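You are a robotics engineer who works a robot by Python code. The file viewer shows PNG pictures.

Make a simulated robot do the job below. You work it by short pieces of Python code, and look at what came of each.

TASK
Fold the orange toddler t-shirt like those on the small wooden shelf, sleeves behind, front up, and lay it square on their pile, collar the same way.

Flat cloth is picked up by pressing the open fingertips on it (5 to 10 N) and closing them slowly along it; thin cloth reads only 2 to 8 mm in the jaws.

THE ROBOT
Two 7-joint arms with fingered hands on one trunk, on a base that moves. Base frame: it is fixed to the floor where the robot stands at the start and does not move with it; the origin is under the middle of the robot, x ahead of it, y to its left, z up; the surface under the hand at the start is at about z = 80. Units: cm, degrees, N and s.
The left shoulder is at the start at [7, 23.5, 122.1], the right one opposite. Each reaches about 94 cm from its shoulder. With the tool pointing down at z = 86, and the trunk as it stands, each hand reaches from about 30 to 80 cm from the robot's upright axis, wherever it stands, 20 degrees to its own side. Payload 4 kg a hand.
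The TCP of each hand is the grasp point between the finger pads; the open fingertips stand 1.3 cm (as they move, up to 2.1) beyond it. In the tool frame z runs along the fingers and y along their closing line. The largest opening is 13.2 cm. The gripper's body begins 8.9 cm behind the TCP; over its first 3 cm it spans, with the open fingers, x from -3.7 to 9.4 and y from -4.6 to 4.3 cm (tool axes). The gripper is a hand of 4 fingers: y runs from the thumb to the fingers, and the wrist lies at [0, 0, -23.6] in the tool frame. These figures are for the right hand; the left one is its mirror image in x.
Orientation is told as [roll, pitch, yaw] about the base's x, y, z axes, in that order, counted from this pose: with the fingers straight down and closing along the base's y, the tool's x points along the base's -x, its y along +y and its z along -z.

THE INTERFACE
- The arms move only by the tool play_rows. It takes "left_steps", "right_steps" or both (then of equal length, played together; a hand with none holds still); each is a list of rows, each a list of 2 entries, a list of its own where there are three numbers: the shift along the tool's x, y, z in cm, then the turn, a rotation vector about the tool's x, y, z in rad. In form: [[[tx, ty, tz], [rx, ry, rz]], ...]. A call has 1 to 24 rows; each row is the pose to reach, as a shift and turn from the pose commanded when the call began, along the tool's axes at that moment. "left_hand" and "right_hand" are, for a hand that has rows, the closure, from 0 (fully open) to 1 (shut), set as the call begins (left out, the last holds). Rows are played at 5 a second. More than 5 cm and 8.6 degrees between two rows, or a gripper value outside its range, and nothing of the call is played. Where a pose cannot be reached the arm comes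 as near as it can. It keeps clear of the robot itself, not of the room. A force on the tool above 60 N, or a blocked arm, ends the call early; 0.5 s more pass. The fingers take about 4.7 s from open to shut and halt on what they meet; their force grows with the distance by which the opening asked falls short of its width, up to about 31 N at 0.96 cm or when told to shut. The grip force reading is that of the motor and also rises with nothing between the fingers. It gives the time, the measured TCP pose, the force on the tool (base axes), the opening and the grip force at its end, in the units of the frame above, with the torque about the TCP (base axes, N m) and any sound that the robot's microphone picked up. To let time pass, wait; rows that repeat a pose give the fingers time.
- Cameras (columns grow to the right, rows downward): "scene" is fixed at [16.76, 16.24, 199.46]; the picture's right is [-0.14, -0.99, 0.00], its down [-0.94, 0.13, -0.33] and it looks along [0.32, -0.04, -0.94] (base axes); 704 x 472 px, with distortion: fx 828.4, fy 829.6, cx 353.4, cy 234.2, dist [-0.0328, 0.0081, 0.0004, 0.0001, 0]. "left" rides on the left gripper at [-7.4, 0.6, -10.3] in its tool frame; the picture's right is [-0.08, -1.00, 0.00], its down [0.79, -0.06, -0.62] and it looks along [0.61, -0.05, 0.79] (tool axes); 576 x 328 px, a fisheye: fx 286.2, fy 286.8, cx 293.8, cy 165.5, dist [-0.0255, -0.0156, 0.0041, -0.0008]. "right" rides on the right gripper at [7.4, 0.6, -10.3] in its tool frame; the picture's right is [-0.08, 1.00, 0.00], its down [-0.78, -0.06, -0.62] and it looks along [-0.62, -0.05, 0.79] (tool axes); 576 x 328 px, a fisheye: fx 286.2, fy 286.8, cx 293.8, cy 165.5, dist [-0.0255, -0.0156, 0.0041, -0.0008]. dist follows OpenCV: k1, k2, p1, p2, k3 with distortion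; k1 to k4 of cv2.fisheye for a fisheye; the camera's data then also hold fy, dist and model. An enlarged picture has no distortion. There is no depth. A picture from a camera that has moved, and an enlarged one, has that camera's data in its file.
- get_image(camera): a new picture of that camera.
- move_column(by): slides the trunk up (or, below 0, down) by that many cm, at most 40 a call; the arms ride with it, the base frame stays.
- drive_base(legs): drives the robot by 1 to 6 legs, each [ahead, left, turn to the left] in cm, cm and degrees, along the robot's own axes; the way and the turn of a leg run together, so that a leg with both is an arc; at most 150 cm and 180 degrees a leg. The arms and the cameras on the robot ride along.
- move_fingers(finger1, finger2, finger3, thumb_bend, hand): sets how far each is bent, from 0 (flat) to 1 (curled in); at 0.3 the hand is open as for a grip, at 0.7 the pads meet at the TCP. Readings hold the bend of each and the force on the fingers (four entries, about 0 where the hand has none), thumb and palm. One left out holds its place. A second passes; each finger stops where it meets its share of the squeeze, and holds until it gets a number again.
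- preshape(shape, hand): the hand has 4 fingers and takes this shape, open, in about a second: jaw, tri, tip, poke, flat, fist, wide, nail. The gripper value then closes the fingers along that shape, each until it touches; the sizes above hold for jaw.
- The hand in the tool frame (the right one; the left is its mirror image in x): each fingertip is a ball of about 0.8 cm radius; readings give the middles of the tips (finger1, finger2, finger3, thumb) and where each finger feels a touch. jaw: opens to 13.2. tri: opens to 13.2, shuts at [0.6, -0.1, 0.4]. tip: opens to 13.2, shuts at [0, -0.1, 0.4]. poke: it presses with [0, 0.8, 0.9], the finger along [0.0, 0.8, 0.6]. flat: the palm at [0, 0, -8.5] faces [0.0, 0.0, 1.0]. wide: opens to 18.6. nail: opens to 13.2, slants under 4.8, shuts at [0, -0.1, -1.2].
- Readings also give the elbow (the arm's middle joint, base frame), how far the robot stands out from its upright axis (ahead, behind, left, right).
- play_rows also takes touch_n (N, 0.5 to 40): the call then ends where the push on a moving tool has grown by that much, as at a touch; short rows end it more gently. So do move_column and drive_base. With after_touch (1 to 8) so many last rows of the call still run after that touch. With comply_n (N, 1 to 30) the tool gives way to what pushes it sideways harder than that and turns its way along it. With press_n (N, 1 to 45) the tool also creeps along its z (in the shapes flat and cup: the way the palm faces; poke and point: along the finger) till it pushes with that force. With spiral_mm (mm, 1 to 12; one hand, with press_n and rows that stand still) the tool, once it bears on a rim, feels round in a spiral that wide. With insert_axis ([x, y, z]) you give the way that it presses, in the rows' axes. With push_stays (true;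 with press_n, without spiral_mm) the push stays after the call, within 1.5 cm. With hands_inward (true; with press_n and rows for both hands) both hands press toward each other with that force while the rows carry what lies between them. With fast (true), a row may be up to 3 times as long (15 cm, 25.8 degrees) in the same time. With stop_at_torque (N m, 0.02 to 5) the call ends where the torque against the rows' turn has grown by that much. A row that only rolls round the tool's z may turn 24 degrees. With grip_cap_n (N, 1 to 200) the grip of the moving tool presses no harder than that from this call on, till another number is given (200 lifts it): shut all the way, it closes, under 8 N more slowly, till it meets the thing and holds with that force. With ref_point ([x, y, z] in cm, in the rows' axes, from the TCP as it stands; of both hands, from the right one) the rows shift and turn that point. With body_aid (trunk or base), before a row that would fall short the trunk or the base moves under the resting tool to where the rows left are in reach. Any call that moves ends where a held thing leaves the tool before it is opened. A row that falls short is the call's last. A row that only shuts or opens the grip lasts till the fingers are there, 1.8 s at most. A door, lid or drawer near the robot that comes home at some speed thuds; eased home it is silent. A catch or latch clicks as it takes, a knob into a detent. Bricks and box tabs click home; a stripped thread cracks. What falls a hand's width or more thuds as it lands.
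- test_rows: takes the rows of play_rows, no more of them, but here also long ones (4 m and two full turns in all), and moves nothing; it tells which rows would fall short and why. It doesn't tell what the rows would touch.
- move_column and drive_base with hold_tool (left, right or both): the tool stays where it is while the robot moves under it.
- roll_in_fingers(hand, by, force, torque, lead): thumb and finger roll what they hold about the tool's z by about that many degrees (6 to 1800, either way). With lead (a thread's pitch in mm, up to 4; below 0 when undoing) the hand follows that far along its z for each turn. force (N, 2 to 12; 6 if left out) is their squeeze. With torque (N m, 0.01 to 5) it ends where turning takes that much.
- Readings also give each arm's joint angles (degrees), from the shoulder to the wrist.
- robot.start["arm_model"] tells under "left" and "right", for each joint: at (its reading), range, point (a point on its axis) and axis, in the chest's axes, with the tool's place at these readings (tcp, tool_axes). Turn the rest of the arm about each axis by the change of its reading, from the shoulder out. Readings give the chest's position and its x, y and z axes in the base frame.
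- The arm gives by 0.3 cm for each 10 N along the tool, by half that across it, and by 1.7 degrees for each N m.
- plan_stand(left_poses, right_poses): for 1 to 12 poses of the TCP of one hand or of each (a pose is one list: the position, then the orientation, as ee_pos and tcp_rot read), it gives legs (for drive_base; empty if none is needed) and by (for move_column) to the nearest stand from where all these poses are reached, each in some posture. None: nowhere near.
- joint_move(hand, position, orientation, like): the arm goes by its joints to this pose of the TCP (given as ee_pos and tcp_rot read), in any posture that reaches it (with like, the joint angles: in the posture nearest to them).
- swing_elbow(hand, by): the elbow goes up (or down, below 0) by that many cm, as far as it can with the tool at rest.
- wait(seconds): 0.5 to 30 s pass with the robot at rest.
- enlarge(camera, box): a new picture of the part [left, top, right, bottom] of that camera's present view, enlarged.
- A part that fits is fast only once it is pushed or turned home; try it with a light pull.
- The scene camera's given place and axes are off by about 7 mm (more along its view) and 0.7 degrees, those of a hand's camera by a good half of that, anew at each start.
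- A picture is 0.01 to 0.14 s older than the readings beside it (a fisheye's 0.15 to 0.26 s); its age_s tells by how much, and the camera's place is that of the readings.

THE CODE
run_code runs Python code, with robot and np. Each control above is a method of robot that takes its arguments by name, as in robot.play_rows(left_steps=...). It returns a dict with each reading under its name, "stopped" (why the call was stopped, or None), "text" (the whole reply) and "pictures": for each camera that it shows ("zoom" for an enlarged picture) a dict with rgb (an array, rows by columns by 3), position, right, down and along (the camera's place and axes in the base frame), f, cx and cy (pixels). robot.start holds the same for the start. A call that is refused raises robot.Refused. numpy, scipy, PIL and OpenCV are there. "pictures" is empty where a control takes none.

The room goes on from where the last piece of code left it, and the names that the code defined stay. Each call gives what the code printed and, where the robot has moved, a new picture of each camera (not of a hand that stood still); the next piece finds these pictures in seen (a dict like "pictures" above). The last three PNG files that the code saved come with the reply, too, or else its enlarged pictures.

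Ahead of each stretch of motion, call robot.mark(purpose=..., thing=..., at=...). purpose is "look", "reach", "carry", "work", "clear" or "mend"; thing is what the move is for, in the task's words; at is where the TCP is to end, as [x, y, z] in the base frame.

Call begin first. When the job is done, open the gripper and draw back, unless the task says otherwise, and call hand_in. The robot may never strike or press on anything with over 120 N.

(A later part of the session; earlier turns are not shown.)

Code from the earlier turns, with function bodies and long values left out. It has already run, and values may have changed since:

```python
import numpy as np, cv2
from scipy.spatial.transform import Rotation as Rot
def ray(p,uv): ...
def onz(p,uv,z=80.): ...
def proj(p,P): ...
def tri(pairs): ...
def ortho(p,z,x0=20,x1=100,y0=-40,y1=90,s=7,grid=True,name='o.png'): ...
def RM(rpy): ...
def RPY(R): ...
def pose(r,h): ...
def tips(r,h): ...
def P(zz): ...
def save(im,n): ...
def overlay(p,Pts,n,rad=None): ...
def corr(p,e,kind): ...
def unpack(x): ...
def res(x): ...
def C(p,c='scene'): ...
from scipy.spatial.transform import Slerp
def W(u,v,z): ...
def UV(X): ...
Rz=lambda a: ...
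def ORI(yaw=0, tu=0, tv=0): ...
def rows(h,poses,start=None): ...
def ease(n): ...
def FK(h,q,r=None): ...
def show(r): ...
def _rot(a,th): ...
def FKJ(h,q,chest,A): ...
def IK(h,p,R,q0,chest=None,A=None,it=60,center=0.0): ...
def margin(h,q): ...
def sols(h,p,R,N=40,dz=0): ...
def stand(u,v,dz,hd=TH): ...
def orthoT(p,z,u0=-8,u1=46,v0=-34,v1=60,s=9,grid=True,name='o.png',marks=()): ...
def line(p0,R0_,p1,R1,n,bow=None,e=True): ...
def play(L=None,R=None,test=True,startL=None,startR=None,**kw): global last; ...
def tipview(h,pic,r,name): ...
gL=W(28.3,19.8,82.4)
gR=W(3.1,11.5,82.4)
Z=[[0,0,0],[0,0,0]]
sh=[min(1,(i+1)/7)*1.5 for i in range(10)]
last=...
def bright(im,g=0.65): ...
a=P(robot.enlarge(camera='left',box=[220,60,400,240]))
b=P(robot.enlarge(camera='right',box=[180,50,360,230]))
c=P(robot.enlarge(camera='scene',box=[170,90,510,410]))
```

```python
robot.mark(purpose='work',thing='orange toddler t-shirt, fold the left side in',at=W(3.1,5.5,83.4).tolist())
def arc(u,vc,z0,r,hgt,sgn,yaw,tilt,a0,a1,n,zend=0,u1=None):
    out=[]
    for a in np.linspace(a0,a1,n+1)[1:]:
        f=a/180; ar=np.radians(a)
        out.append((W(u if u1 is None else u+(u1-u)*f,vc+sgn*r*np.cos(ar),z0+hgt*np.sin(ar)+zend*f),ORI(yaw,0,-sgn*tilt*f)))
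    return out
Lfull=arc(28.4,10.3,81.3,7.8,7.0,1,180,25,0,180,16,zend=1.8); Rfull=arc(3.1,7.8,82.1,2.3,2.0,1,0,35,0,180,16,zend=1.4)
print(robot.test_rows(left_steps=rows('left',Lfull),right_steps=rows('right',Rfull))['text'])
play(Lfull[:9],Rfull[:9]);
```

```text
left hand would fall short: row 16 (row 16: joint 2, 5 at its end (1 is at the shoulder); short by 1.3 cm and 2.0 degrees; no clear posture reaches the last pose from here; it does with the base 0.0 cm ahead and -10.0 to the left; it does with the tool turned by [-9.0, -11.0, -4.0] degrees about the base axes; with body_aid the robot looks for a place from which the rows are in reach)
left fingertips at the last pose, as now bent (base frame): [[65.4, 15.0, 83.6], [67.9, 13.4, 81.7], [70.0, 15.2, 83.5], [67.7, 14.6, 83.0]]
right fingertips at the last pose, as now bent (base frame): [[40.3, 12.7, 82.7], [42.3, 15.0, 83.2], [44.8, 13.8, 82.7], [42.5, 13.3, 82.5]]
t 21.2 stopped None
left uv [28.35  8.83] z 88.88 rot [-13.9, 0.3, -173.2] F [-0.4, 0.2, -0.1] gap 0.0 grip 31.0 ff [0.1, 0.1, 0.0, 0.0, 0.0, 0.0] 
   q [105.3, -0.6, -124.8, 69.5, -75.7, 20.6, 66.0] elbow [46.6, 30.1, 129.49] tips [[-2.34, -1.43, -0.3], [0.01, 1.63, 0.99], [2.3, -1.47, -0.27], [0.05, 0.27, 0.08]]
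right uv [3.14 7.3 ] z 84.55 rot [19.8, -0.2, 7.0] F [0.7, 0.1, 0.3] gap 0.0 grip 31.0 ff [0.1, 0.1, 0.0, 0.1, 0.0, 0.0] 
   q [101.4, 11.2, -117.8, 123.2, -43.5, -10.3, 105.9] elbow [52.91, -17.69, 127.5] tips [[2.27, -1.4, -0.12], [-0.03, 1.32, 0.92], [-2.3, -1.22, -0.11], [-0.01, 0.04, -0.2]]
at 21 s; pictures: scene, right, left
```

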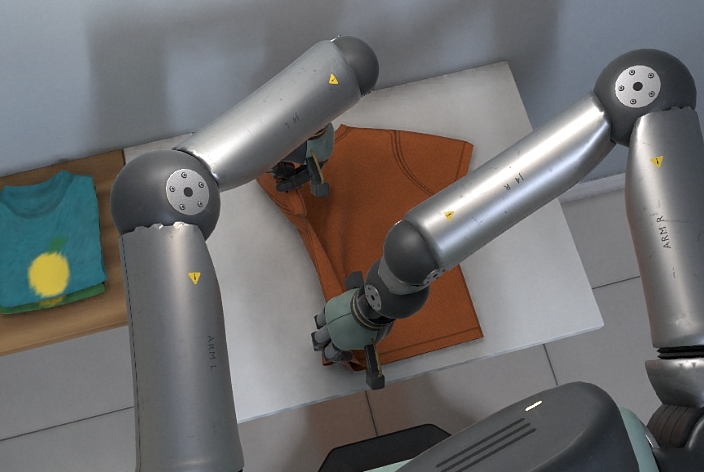

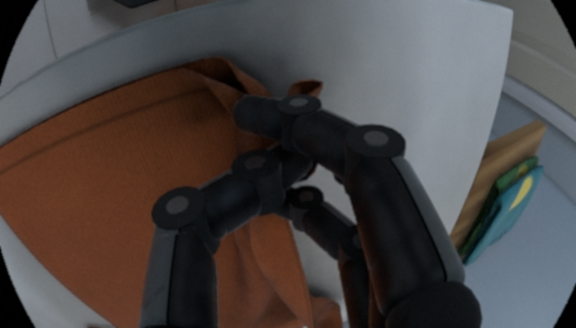

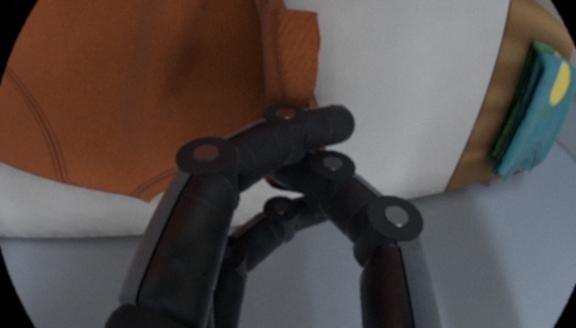

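```python
S3=dict(seen)
c=P(robot.enlarge(camera='scene',box=[230,100,500,400])); orthoT(C(c),80.3,-8,46,-26,26,14)
PZ=P(robot.enlarge(camera='scene',box=[0,155,135,330])); orthoT(C(PZ),83,12,44,30,58,18,name='pile.png')
a=P(robot.enlarge(camera='left',box=[180,0,400,230])); b=P(robot.enlarge(camera='right',box=[160,40,380,260]))
save(np.hstack([bright(a['rgb']),bright(b['rgb'])]),'t.png')
```

```text
at 21 s; pictures: o.png, pile.png, t.png
```

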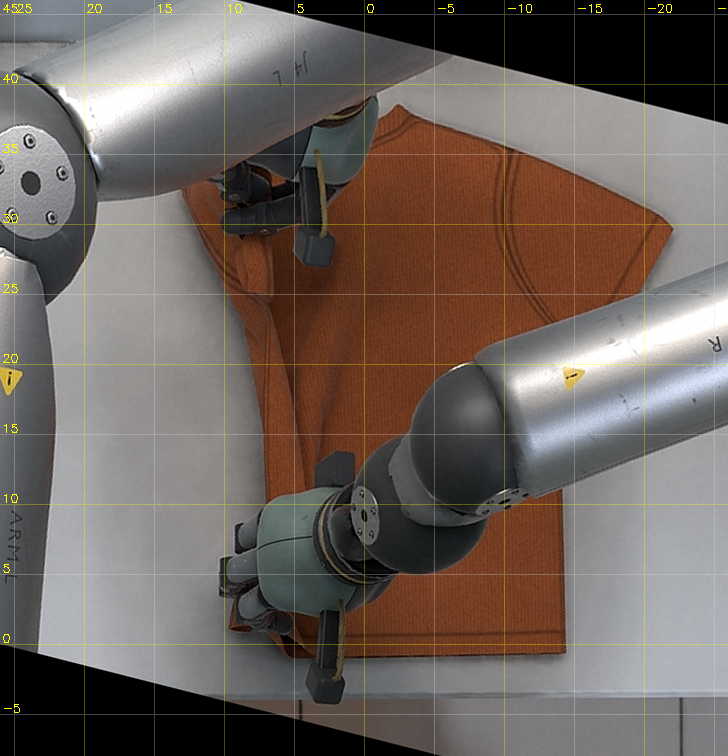

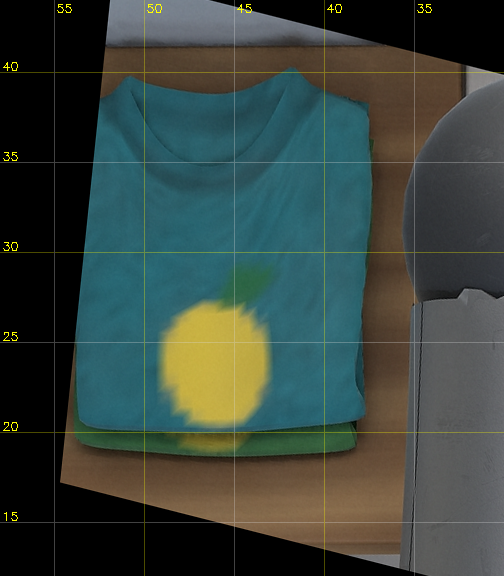

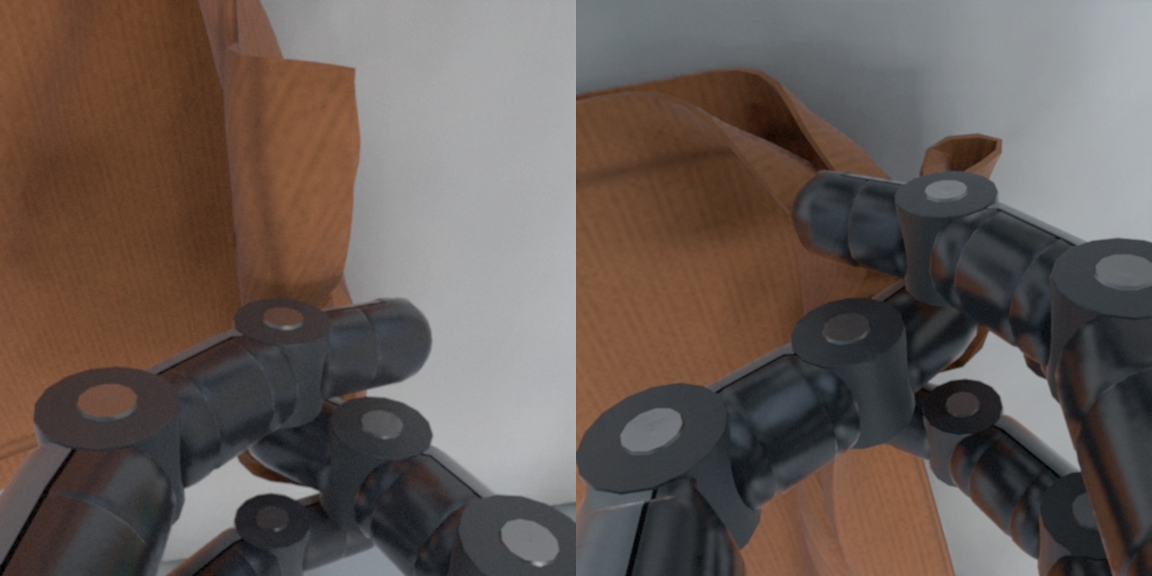

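```python
def bez(p0,R0_,pm,p1,R1,n):
    sl=Slerp([0,1],Rot.from_matrix([R0_,R1])); return [((1-s)**2*p0+2*s*(1-s)*pm+s*s*p1,sl(s).as_matrix()) for s in ease(n)]
L=bez(*pose(last,'left'),W(28.4,4.0,88.0),W(28.4,3.0,83.3),ORI(180,0,-18),9)
R=bez(*pose(last,'right'),W(3.1,5.8,84.3),W(3.0,5.4,83.0),ORI(0,0,-35),9)
play(L,R)
c=P(robot.enlarge(camera='scene',box=[230,100,500,400])); orthoT(C(c),80.3,-8,46,-26,26,14)
a=P(robot.enlarge(camera='left',box=[160,0,420,250])); b=P(robot.enlarge(camera='right',box=[160,40,400,280]))
save(np.hstack([bright(a['rgb']),bright(b['rgb'])]),'t.png')
```

```text
t 24.3 stopped None
left uv [28.34  3.02] z 83.27 rot [-17.9, -0.2, -173.2] F [-0.4, 0.2, 0.3] gap 0.0 grip 31.1 ff [0.0, 0.0, 0.0, 0.0, 0.0, 0.0] 
   q [96.0, -16.4, -131.3, 49.2, -77.0, 24.4, 63.4] elbow [46.48, 20.78, 123.31] tips [[-2.34, -1.43, -0.3], [0.0, 1.53, 1.09], [2.27, -1.49, -0.18], [-0.04, 0.33, -0.06]]
right uv [2.94 5.48] z 82.96 rot [34.6, 0.0, 7.0] F [0.6, -0.6, 1.1] gap 0.0 grip 31.0 ff [0.0, 0.1, 0.0, 0.1, 0.1, 0.0] 
   q [93.6, 27.3, -123.5, 127.3, -25.9, -16.2, 84.8] elbow [52.0, -27.49, 122.3] tips [[2.27, -1.4, -0.12], [-0.03, 1.32, 0.92], [-2.27, -1.3, -0.16], [-0.01, 0.04, -0.2]]
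at 24 s; pictures: scene, right, left, o.png, t.png
```

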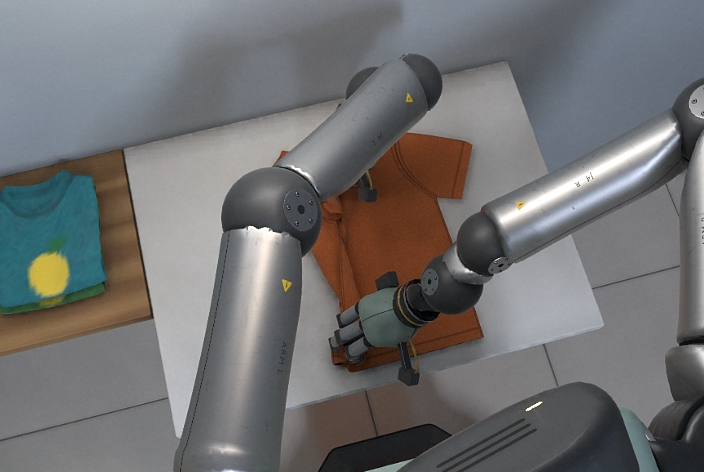

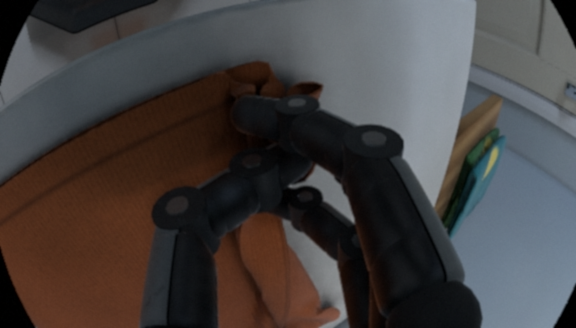

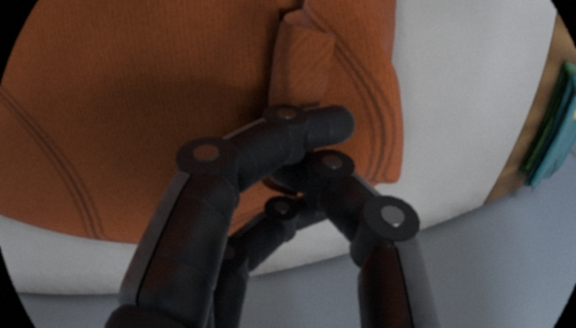

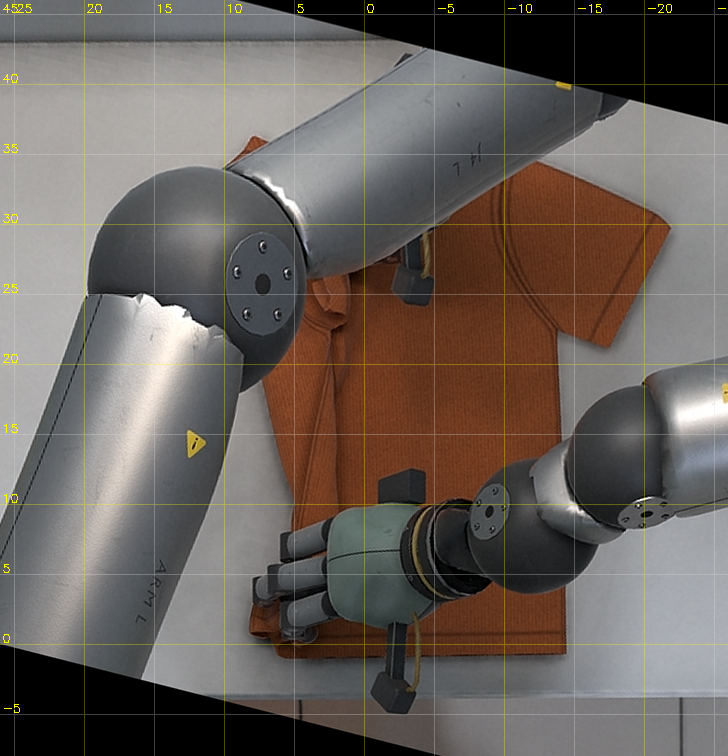

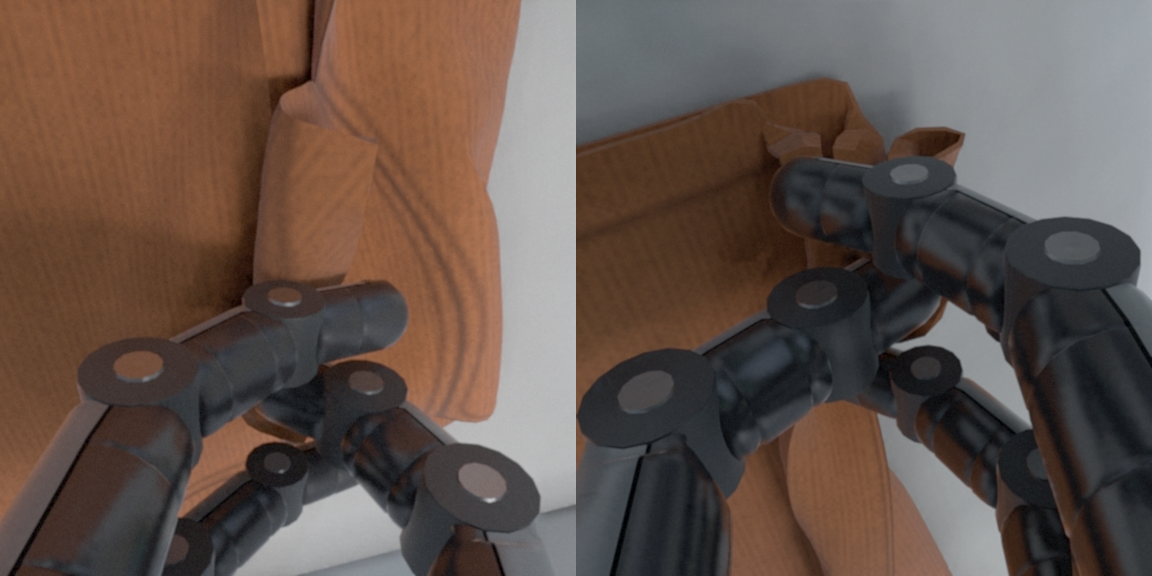

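```python
a=P(robot.enlarge(camera='left',box=[0,0,576,328])); b=P(robot.enlarge(camera='right',box=[100,20,480,328]))
save(np.hstack([bright(a['rgb']),bright(b['rgb'])]),'t.png')
a1=orthoT(seen['left'],80.3,-5,44,-16,16,14,name=None); b1=orthoT(seen['right'],81.2,-5,44,-16,16,14,name=None); save(bright(np.hstack([a1,b1])),'o.png')
```

```text
at 24 s; pictures: t.png, o.png
```

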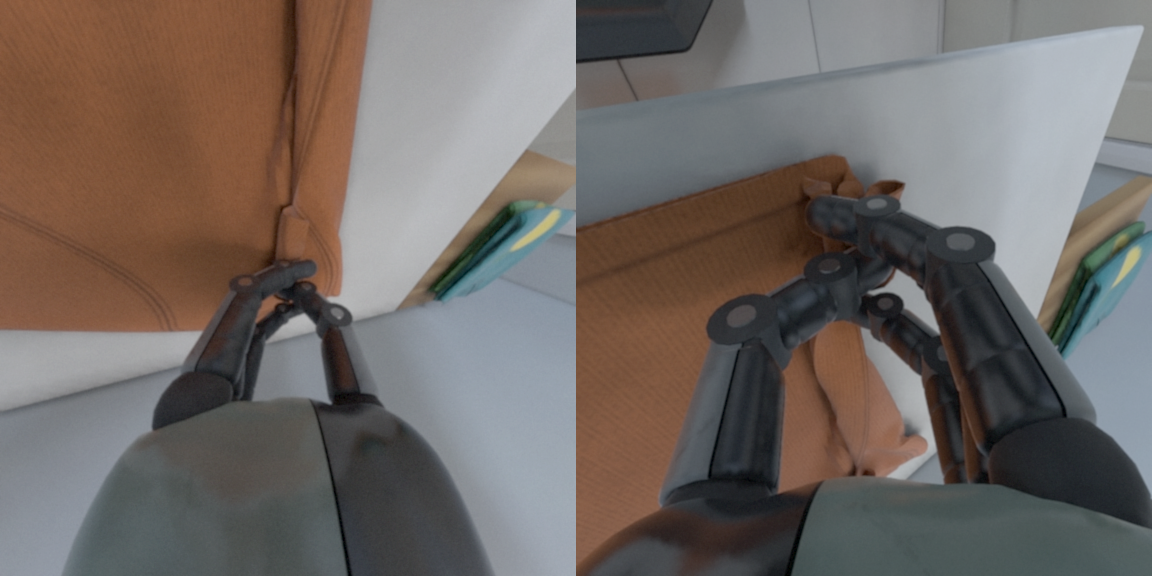

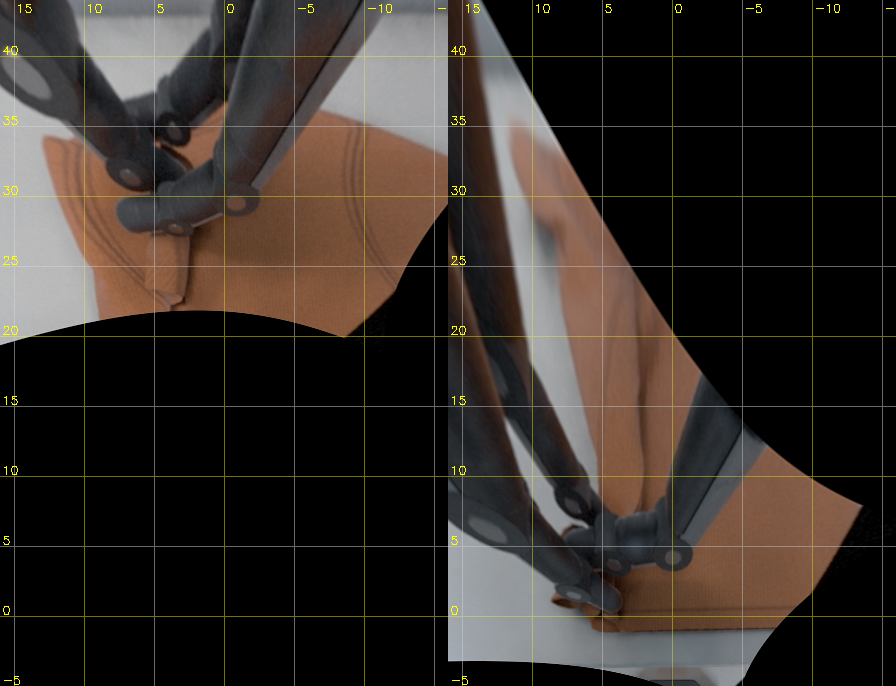

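```python
robot.mark(purpose='work',thing='orange toddler t-shirt, straighten the left fold',at=W(2.6,8.4,83.2).tolist())
L=bez(*pose(last,'left'),W(28.1,2.5,83.8),W(27.8,2.2,83.3),ORI(172,0,-14),7)
R=bez(*pose(last,'right'),W(2.8,7.5,85.2),W(2.5,8.4,83.2),ORI(0,0,-40),7)
play(L,R)
def look(box=[230,100,500,400],z=80.6,rng=(-8,46,-26,26),s=14):
    c=P(robot.enlarge(camera='scene',box=box)); orthoT(C(c),z,*rng,s); return C(c)
look()
a=P(robot.enlarge(camera='left',box=[60,0,520,300])); b=P(robot.enlarge(camera='right',box=[130,20,450,328]))
save(np.hstack([bright(a['rgb']),bright(b['rgb'])]),'t.png')
```

```text
t 26.1 stopped None
left uv [27.79  2.28] z 83.24 rot [-13.9, -1.9, 179.1] F [-0.7, 0.4, 0.2] gap 0.0 grip 31.3 ff [0.1, 0.1, 0.1, 0.0, 0.0, 0.1] 
   q [97.7, -12.4, -128.4, 56.3, -73.4, 22.6, 59.3] elbow [46.91, 23.1, 124.5] tips [[-2.34, -1.43, -0.3], [0.03, 1.74, 1.15], [2.27, -1.49, -0.18], [0.05, 0.44, -0.02]]
right uv [2.5  8.43] z 83.25 rot [40.2, 0.2, 6.8] F [1.0, -0.7, 0.4] gap 0.0 grip 30.9 ff [0.0, 0.1, 0.0, 0.1, 0.0, 0.0] 
   q [89.3, 27.1, -122.1, 125.9, -20.9, -17.4, 81.1] elbow [52.0, -27.29, 119.91] tips [[2.29, -1.49, -0.32], [-0.01, 1.56, 0.92], [-2.28, -1.28, -0.09], [-0.08, 0.36, -0.13]]
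at 26 s; pictures: scene, right, left, o.png, t.png
```

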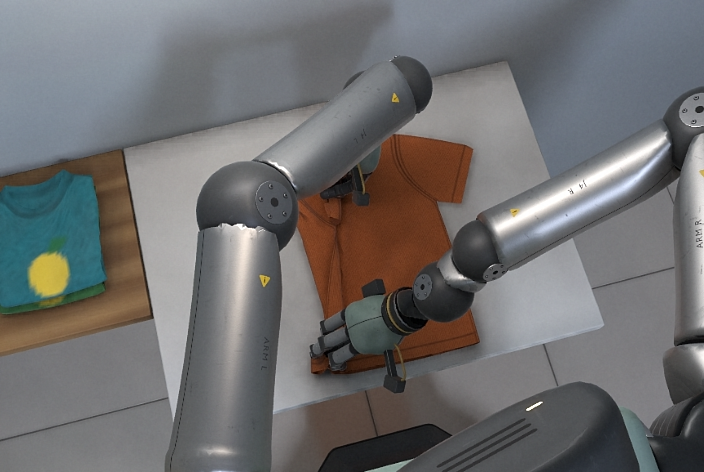

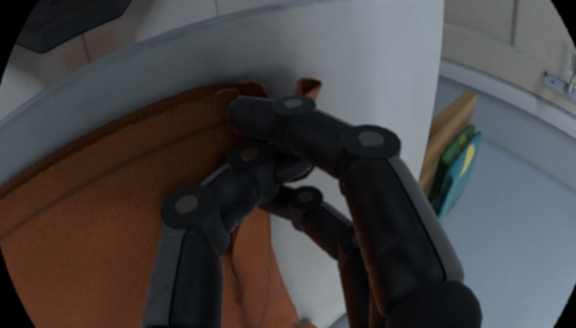

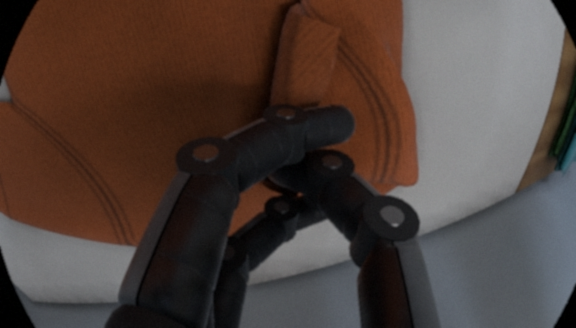

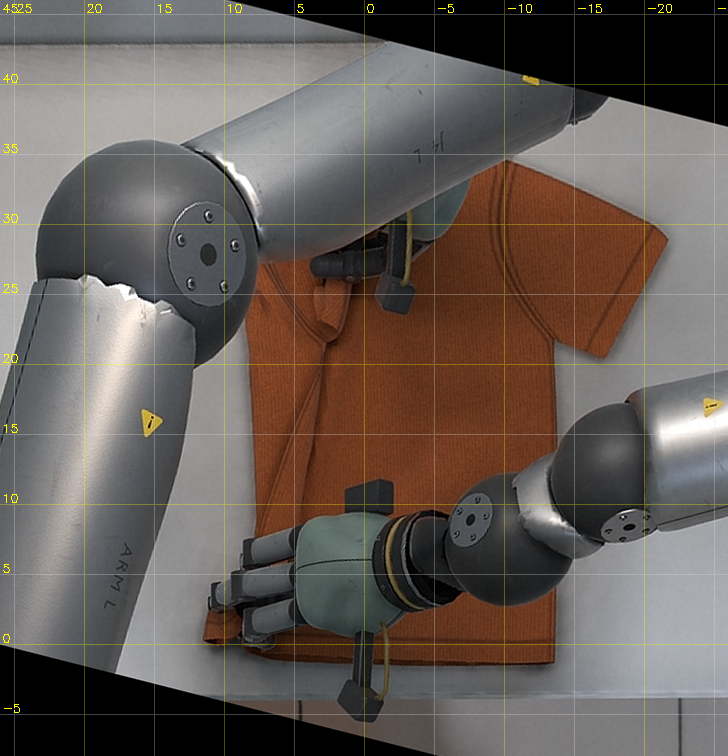

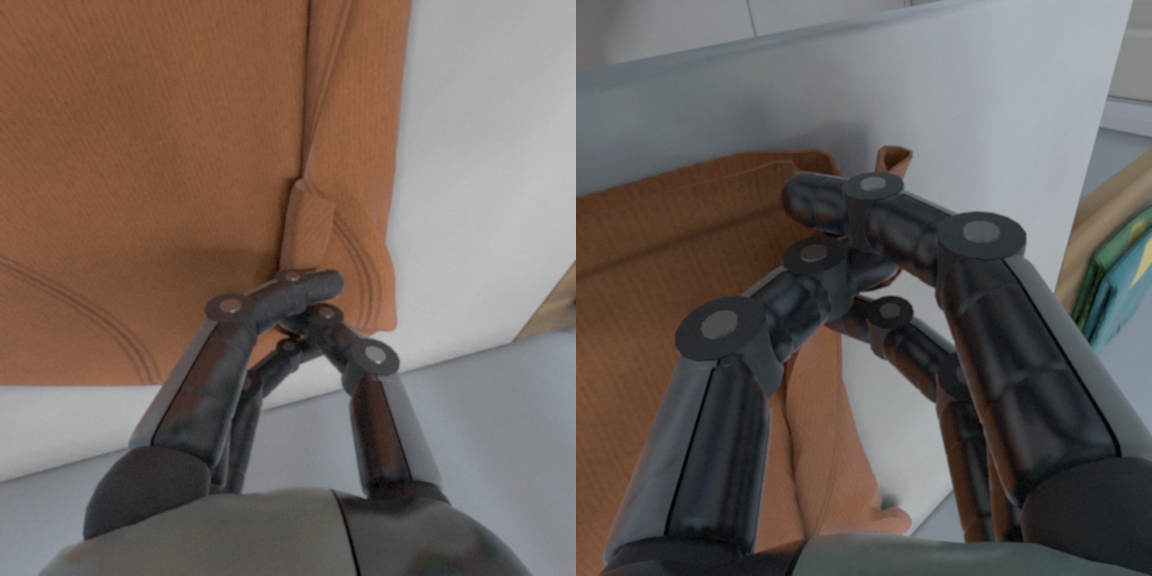

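```python
robot.mark(purpose='clear',thing='orange toddler t-shirt, left flap',at=W(2.5,7,87.5).tolist())
pl,Rl=pose(last,'left'); pr,Rr=pose(last,'right')
L=[(pl,Rl)]*3+line(pl,Rl,W(27.8,1.0,88),ORI(180,0,0),8)
R=[(pr,Rr)]*3+line(pr,Rr,W(2.5,7.0,87.5),ORI(0,0,-10),8)
play(L,R,left_hand=0.8,right_hand=0.8)
look()
a=P(robot.enlarge(camera='left',box=[60,0,520,300])); b=P(robot.enlarge(camera='right',box=[130,0,450,300]))
save(np.hstack([bright(a['rgb']),bright(b['rgb'])]),'t.png')
```

```text
t 30.2 stopped None
left uv [27.8   1.04] z 88.07 rot [0.0, 0.2, -173.4] F [0.0, 0.1, -0.1] gap 2.66 grip 0.2 ff [0.1, 0.0, 0.1, 0.0, 0.0, 0.1] 
   q [102.2, 1.7, -117.4, 70.7, -68.1, 19.8, 69.4] elbow [46.81, 31.29, 127.99] tips [[-2.24, 2.09, 0.46], [0.02, 2.2, 0.53], [2.4, 2.12, 0.44], [-0.08, -2.27, 0.28]]
right uv [2.48 7.03] z 87.52 rot [10.0, -0.2, 6.6] F [-0.1, 0.1, -0.2] gap 2.62 grip 0.1 ff [0.1, 0.0, 0.1, 0.0, 0.0, 0.1] 
   q [108.4, 3.2, -113.9, 121.6, -52.6, -0.5, 116.4] elbow [51.51, -12.91, 131.79] tips [[2.26, 2.06, 0.49], [0.0, 2.11, 0.52], [-2.25, 2.07, 0.53], [-0.02, -2.27, 0.44]]
at 30 s; pictures: scene, right, left, o.png, t.png
```

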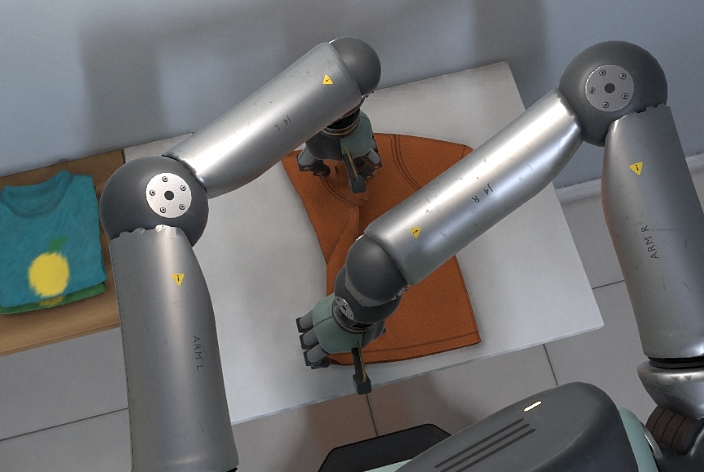

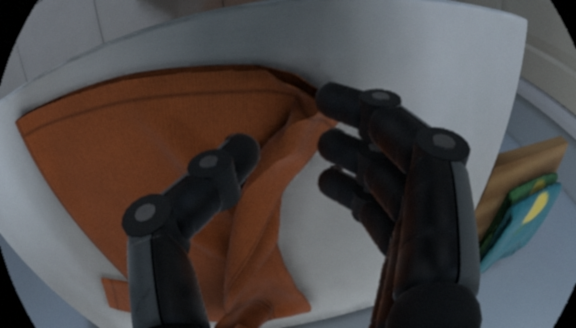

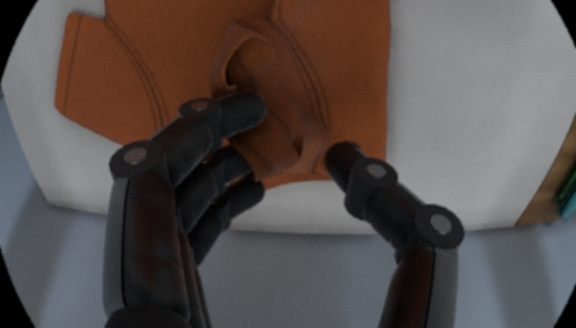

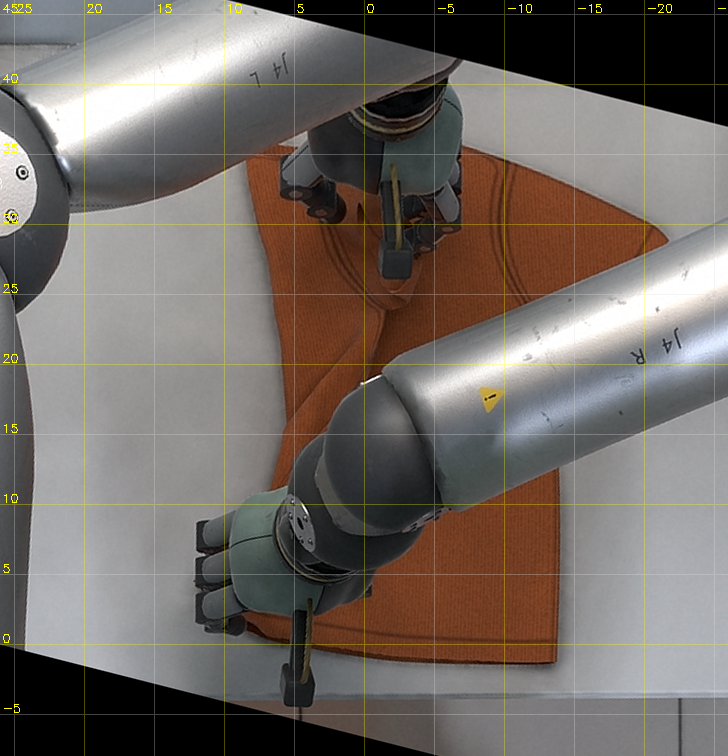

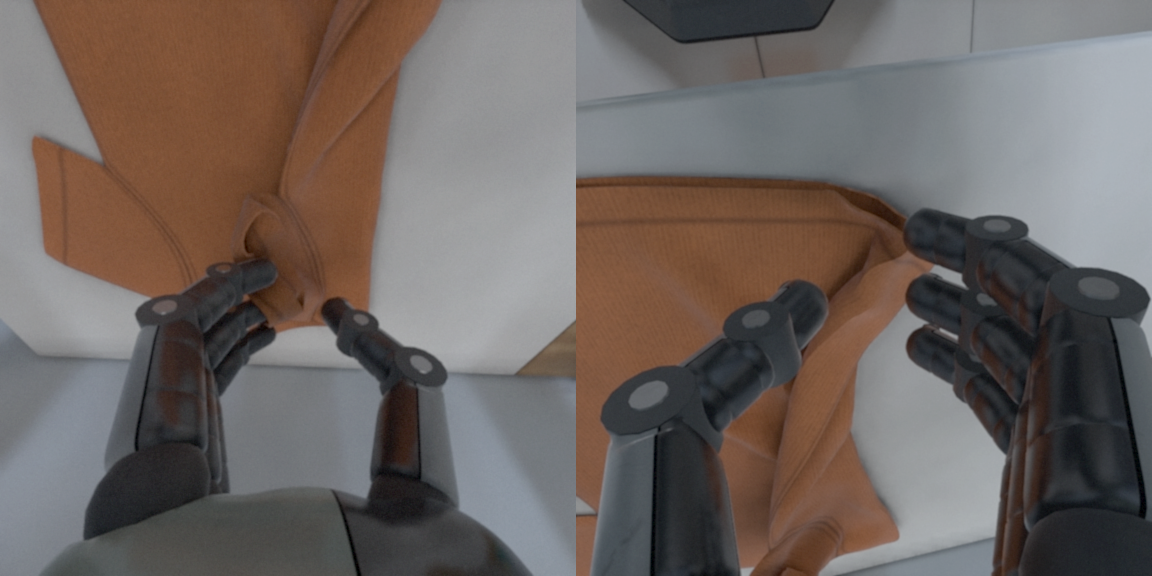

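```python
a=P(robot.enlarge(camera='left',box=[170,10,370,210])); b=P(robot.enlarge(camera='right',box=[220,40,400,220]))
save(np.hstack([bright(a['rgb']),bright(b['rgb'])]),'t.png')
c=P(robot.enlarge(camera='scene',box=[270,290,410,400])); save(bright(c['rgb'],0.8),'c.png')
c=P(robot.enlarge(camera='scene',box=[270,125,420,260])); save(bright(c['rgb'],0.8),'d.png')
```

```text
at 30 s; pictures: t.png, c.png, d.png
```

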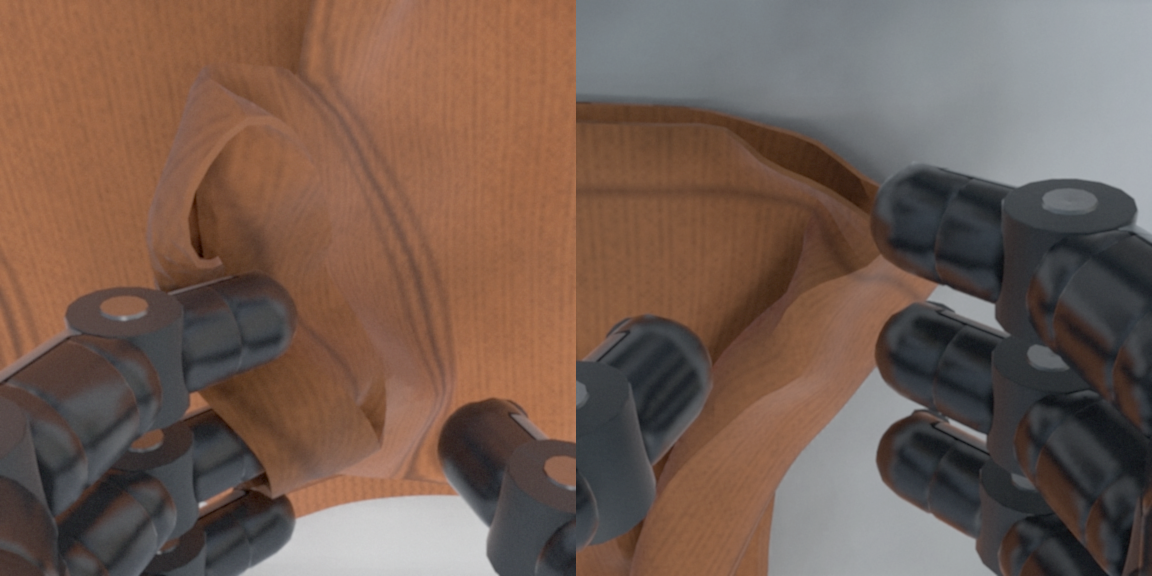

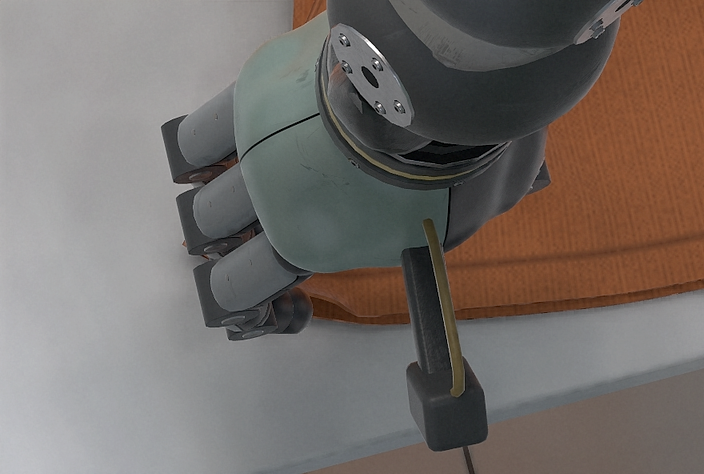

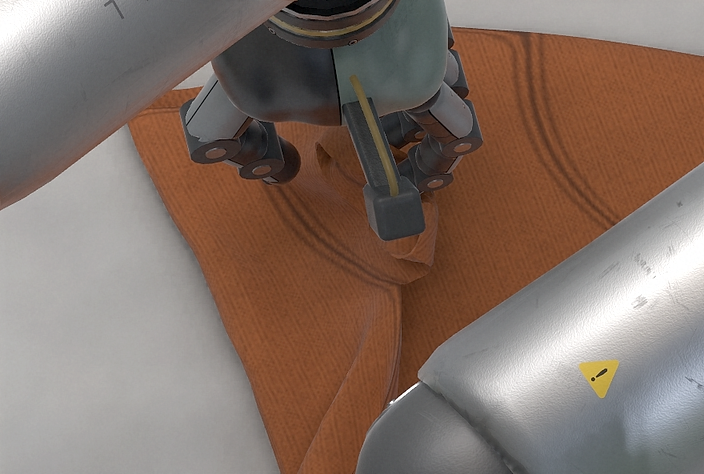

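```python
robot.mark(purpose='mend',thing='orange toddler t-shirt, left flap',at=W(27.4,13,92.5).tolist())
L=bez(*pose(last,'left'),W(27.6,6,93),W(27.4,13.2,92.3),ORI(180,0,0),10)
R=bez(*pose(last,'right'),W(2.2,8.4,86.8),W(1.9,8.8,85.6),ORI(0,0,-20),10)
play(L,R)
look()
a=P(robot.enlarge(camera='left',box=[60,0,520,300])); b=P(robot.enlarge(camera='right',box=[130,0,450,300]))
save(np.hstack([bright(a['rgb']),bright(b['rgb'])]),'t.png')
```

```text
t 33.2 stopped None
left uv [27.36 13.14] z 92.24 rot [0.0, -0.2, -173.0] F [0.0, 0.0, 0.0] gap 2.67 grip 0.1 ff [0.0, 0.0, 0.0, 0.1, 0.0, 0.0] 
   q [108.7, 19.6, -118.0, 84.6, -70.2, 19.5, 64.0] elbow [43.49, 41.71, 131.5] tips [[-2.24, 2.09, 0.46], [-0.01, 2.05, 0.56], [2.4, 2.12, 0.44], [-0.08, -2.27, 0.28]]
right uv [1.94 8.75] z 85.61 rot [20.0, 0.1, 7.1] F [0.0, -0.1, 0.3] gap 2.62 grip 0.1 ff [0.0, 0.0, 0.0, 0.1, 0.0, 0.1] 
   q [102.3, 8.8, -116.1, 123.6, -44.5, -9.8, 109.4] elbow [52.7, -16.2, 128.1] tips [[2.26, 2.06, 0.49], [0.0, 2.11, 0.52], [-2.25, 2.07, 0.53], [-0.02, -2.27, 0.44]]
at 33 s; pictures: scene, right, left, o.png, t.png
```

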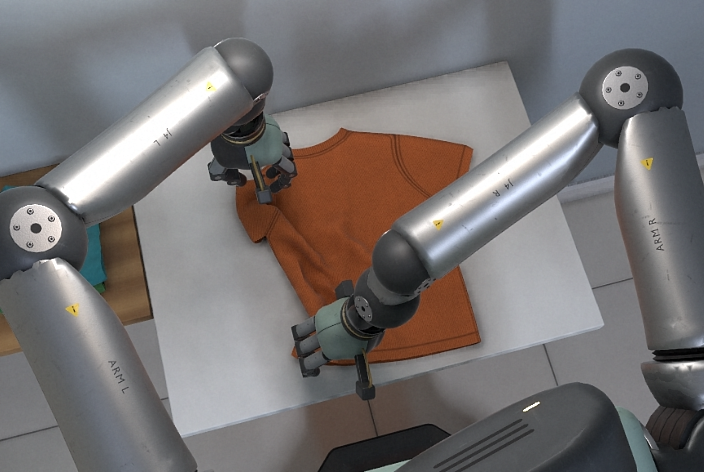

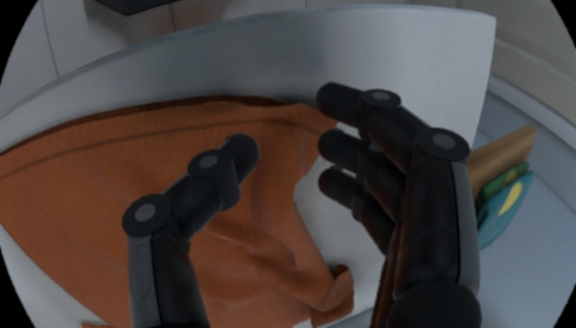

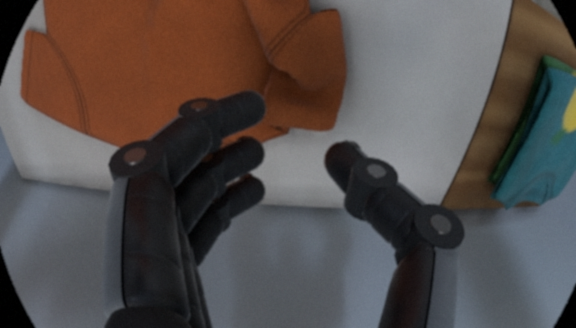

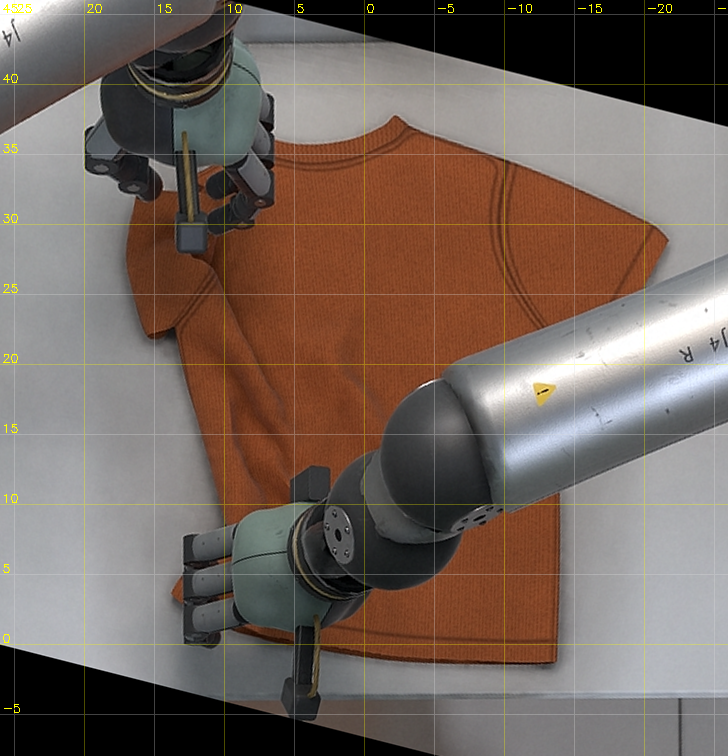

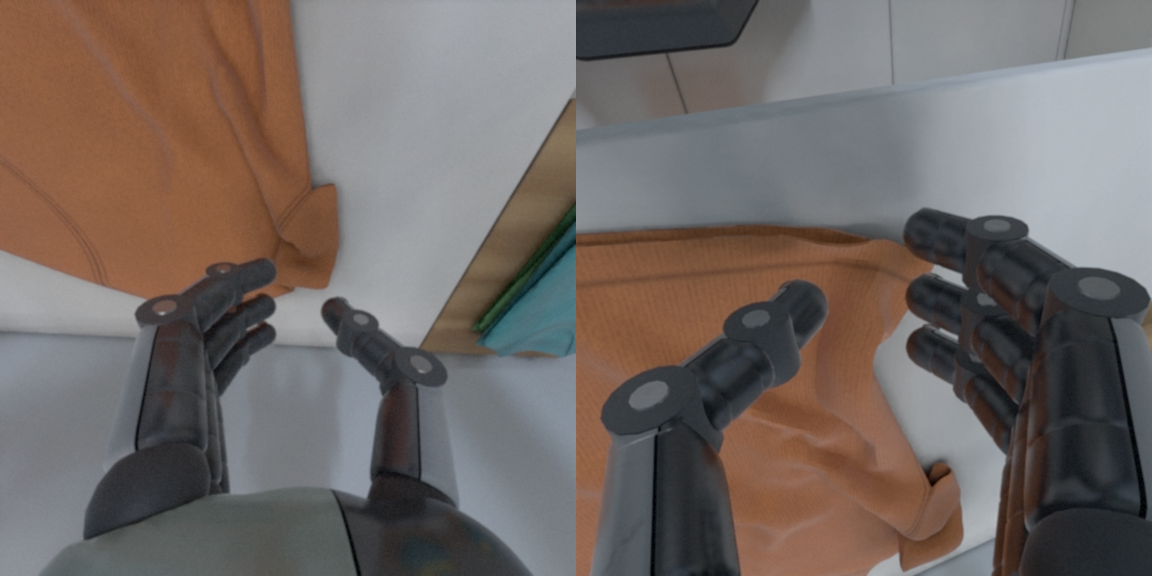

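```python
a=P(robot.enlarge(camera='left',box=[220,0,380,160])); b=P(robot.enlarge(camera='right',box=[280,230,380,328]))
save(np.hstack([bright(a['rgb']),bright(b['rgb'])]),'t.png'); LZ=a
c=P(robot.enlarge(camera='scene',box=[220,165,340,265])); save(bright(c['rgb'],0.8),'c.png'); SZ=C(c)
c=P(robot.enlarge(camera='scene',box=[270,290,390,390])); save(bright(c['rgb'],0.8),'d.png')
```

```text
at 33 s; pictures: t.png, c.png, d.png
```

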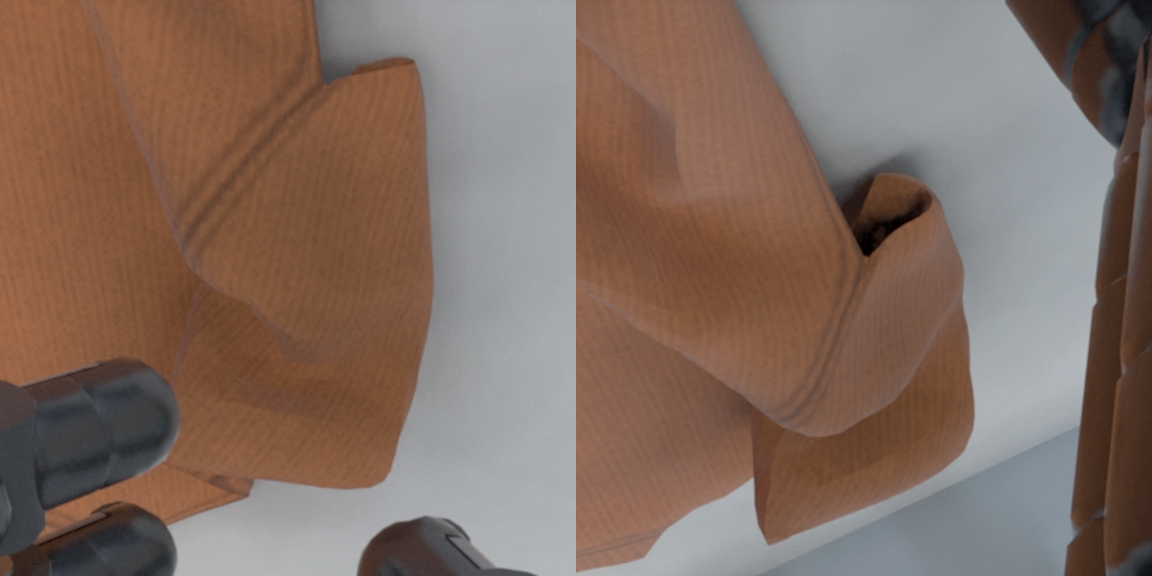

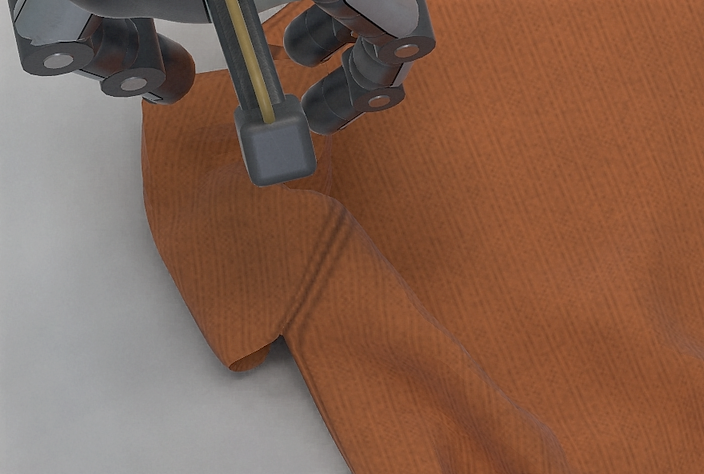

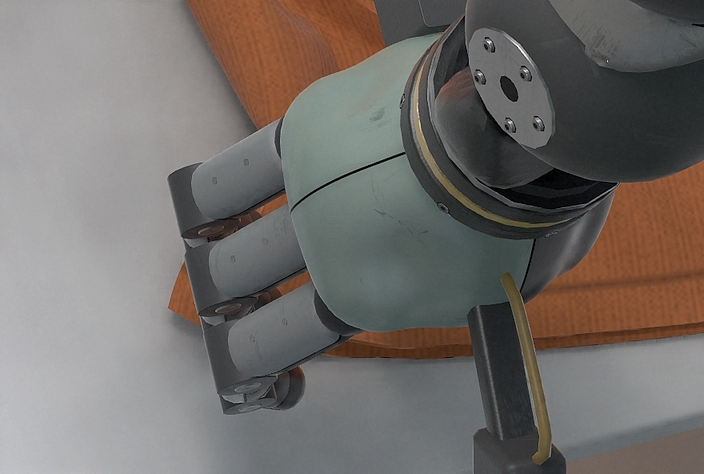

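```python
D=C(c)
for zz in (80.5,82,84,86):
    X=onz(D,[(168,308)],zz)[0]; print(zz,UV(X),proj(seen['right'],X+[0,0,0.4]))
print('tips',UV(tips(last,'right')),tips(last,'right')[:,2])
RZ=b
for nm,s_,l_,r_ in [('armpit',(283,334),(327,85),(866,257)),('rollnear',(232,368),(415,62),(925,190)),('seam kink',(343,203),(186,245),(790,425))]:
    X,e=tri([(SZ,s_),(LZ,l_)]); X2,e2=tri([(SZ,s_),(RZ,(r_[0]-576,r_[1]))]); print(nm,UV(X),X[2],np.round(e,2),UV(X2),X2[2],np.round(e2,2))
print('left cam on z=81',UV(onz(LZ,[(388,484),(432,280),(415,62),(250,485),(165,462)],80.8)))
e=P(robot.enlarge(camera='right',box=[270,70,390,190])); save(bright(e['rgb'],0.55),'t.png')
```

```text
80.5 [ 3.66 13.8 ] [[342.64 118.36]]
82 [ 3.34 13.76] [[353.66 124.52]]
84 [ 2.91 13.71] [[371.   134.42]]
86 [ 2.48 13.66] [[392.06 146.81]]
tips [[-0.33 10.84]
 [ 1.93 10.91]
 [ 4.18 10.89]
 [ 1.96  6.77]] [85.86 85.84 85.82 84.42]
armpit [22.36 13.77] 81.71556608639395 [0.28 0.28] [22.24 13.34] 81.97950932034064 [0.16 0.16]
rollnear [21.76 15.59] 81.51552794748244 [0.28 0.28] [21.8  15.19] 81.25792264469656 [0.17 0.17]
seam kink [26.04 10.91] 81.78612815541825 [0.31 0.31] [25.59 10.68] 83.31291114323712 [0.03 0.03]
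left cam on z=81 [[32.4  17.15]
 [26.51 17.25]
 [21.95 15.96]
 [32.76 13.15]
 [32.2  10.67]]
at 33 s; pictures: t.png
```

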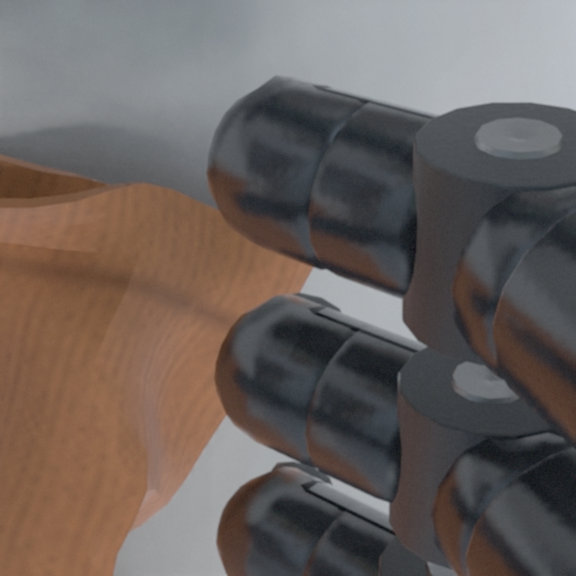

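```python
print('hem edge',UV(onz(e,[(0,160),(135,185),(215,210)],80.9)),'side edge',UV(onz(e,[(312,265),(225,410),(150,510),(115,565)],80.9)))
a1=orthoT(seen['left'],80.5,15,40,2,24,22,name=None); b1=orthoT(seen['right'],80.9,-5,20,0,22,22,name=None); save(bright(np.hstack([a1,b1])),'o.png')
```

```text
hem edge [[ 1.21  9.09]
 [ 1.97 10.85]
 [ 2.6  11.98]] side edge [[ 3.85 13.49]
 [ 6.01 12.06]
 [ 7.54 10.73]
 [ 8.47 10.07]]
at 33 s; pictures: o.png
```

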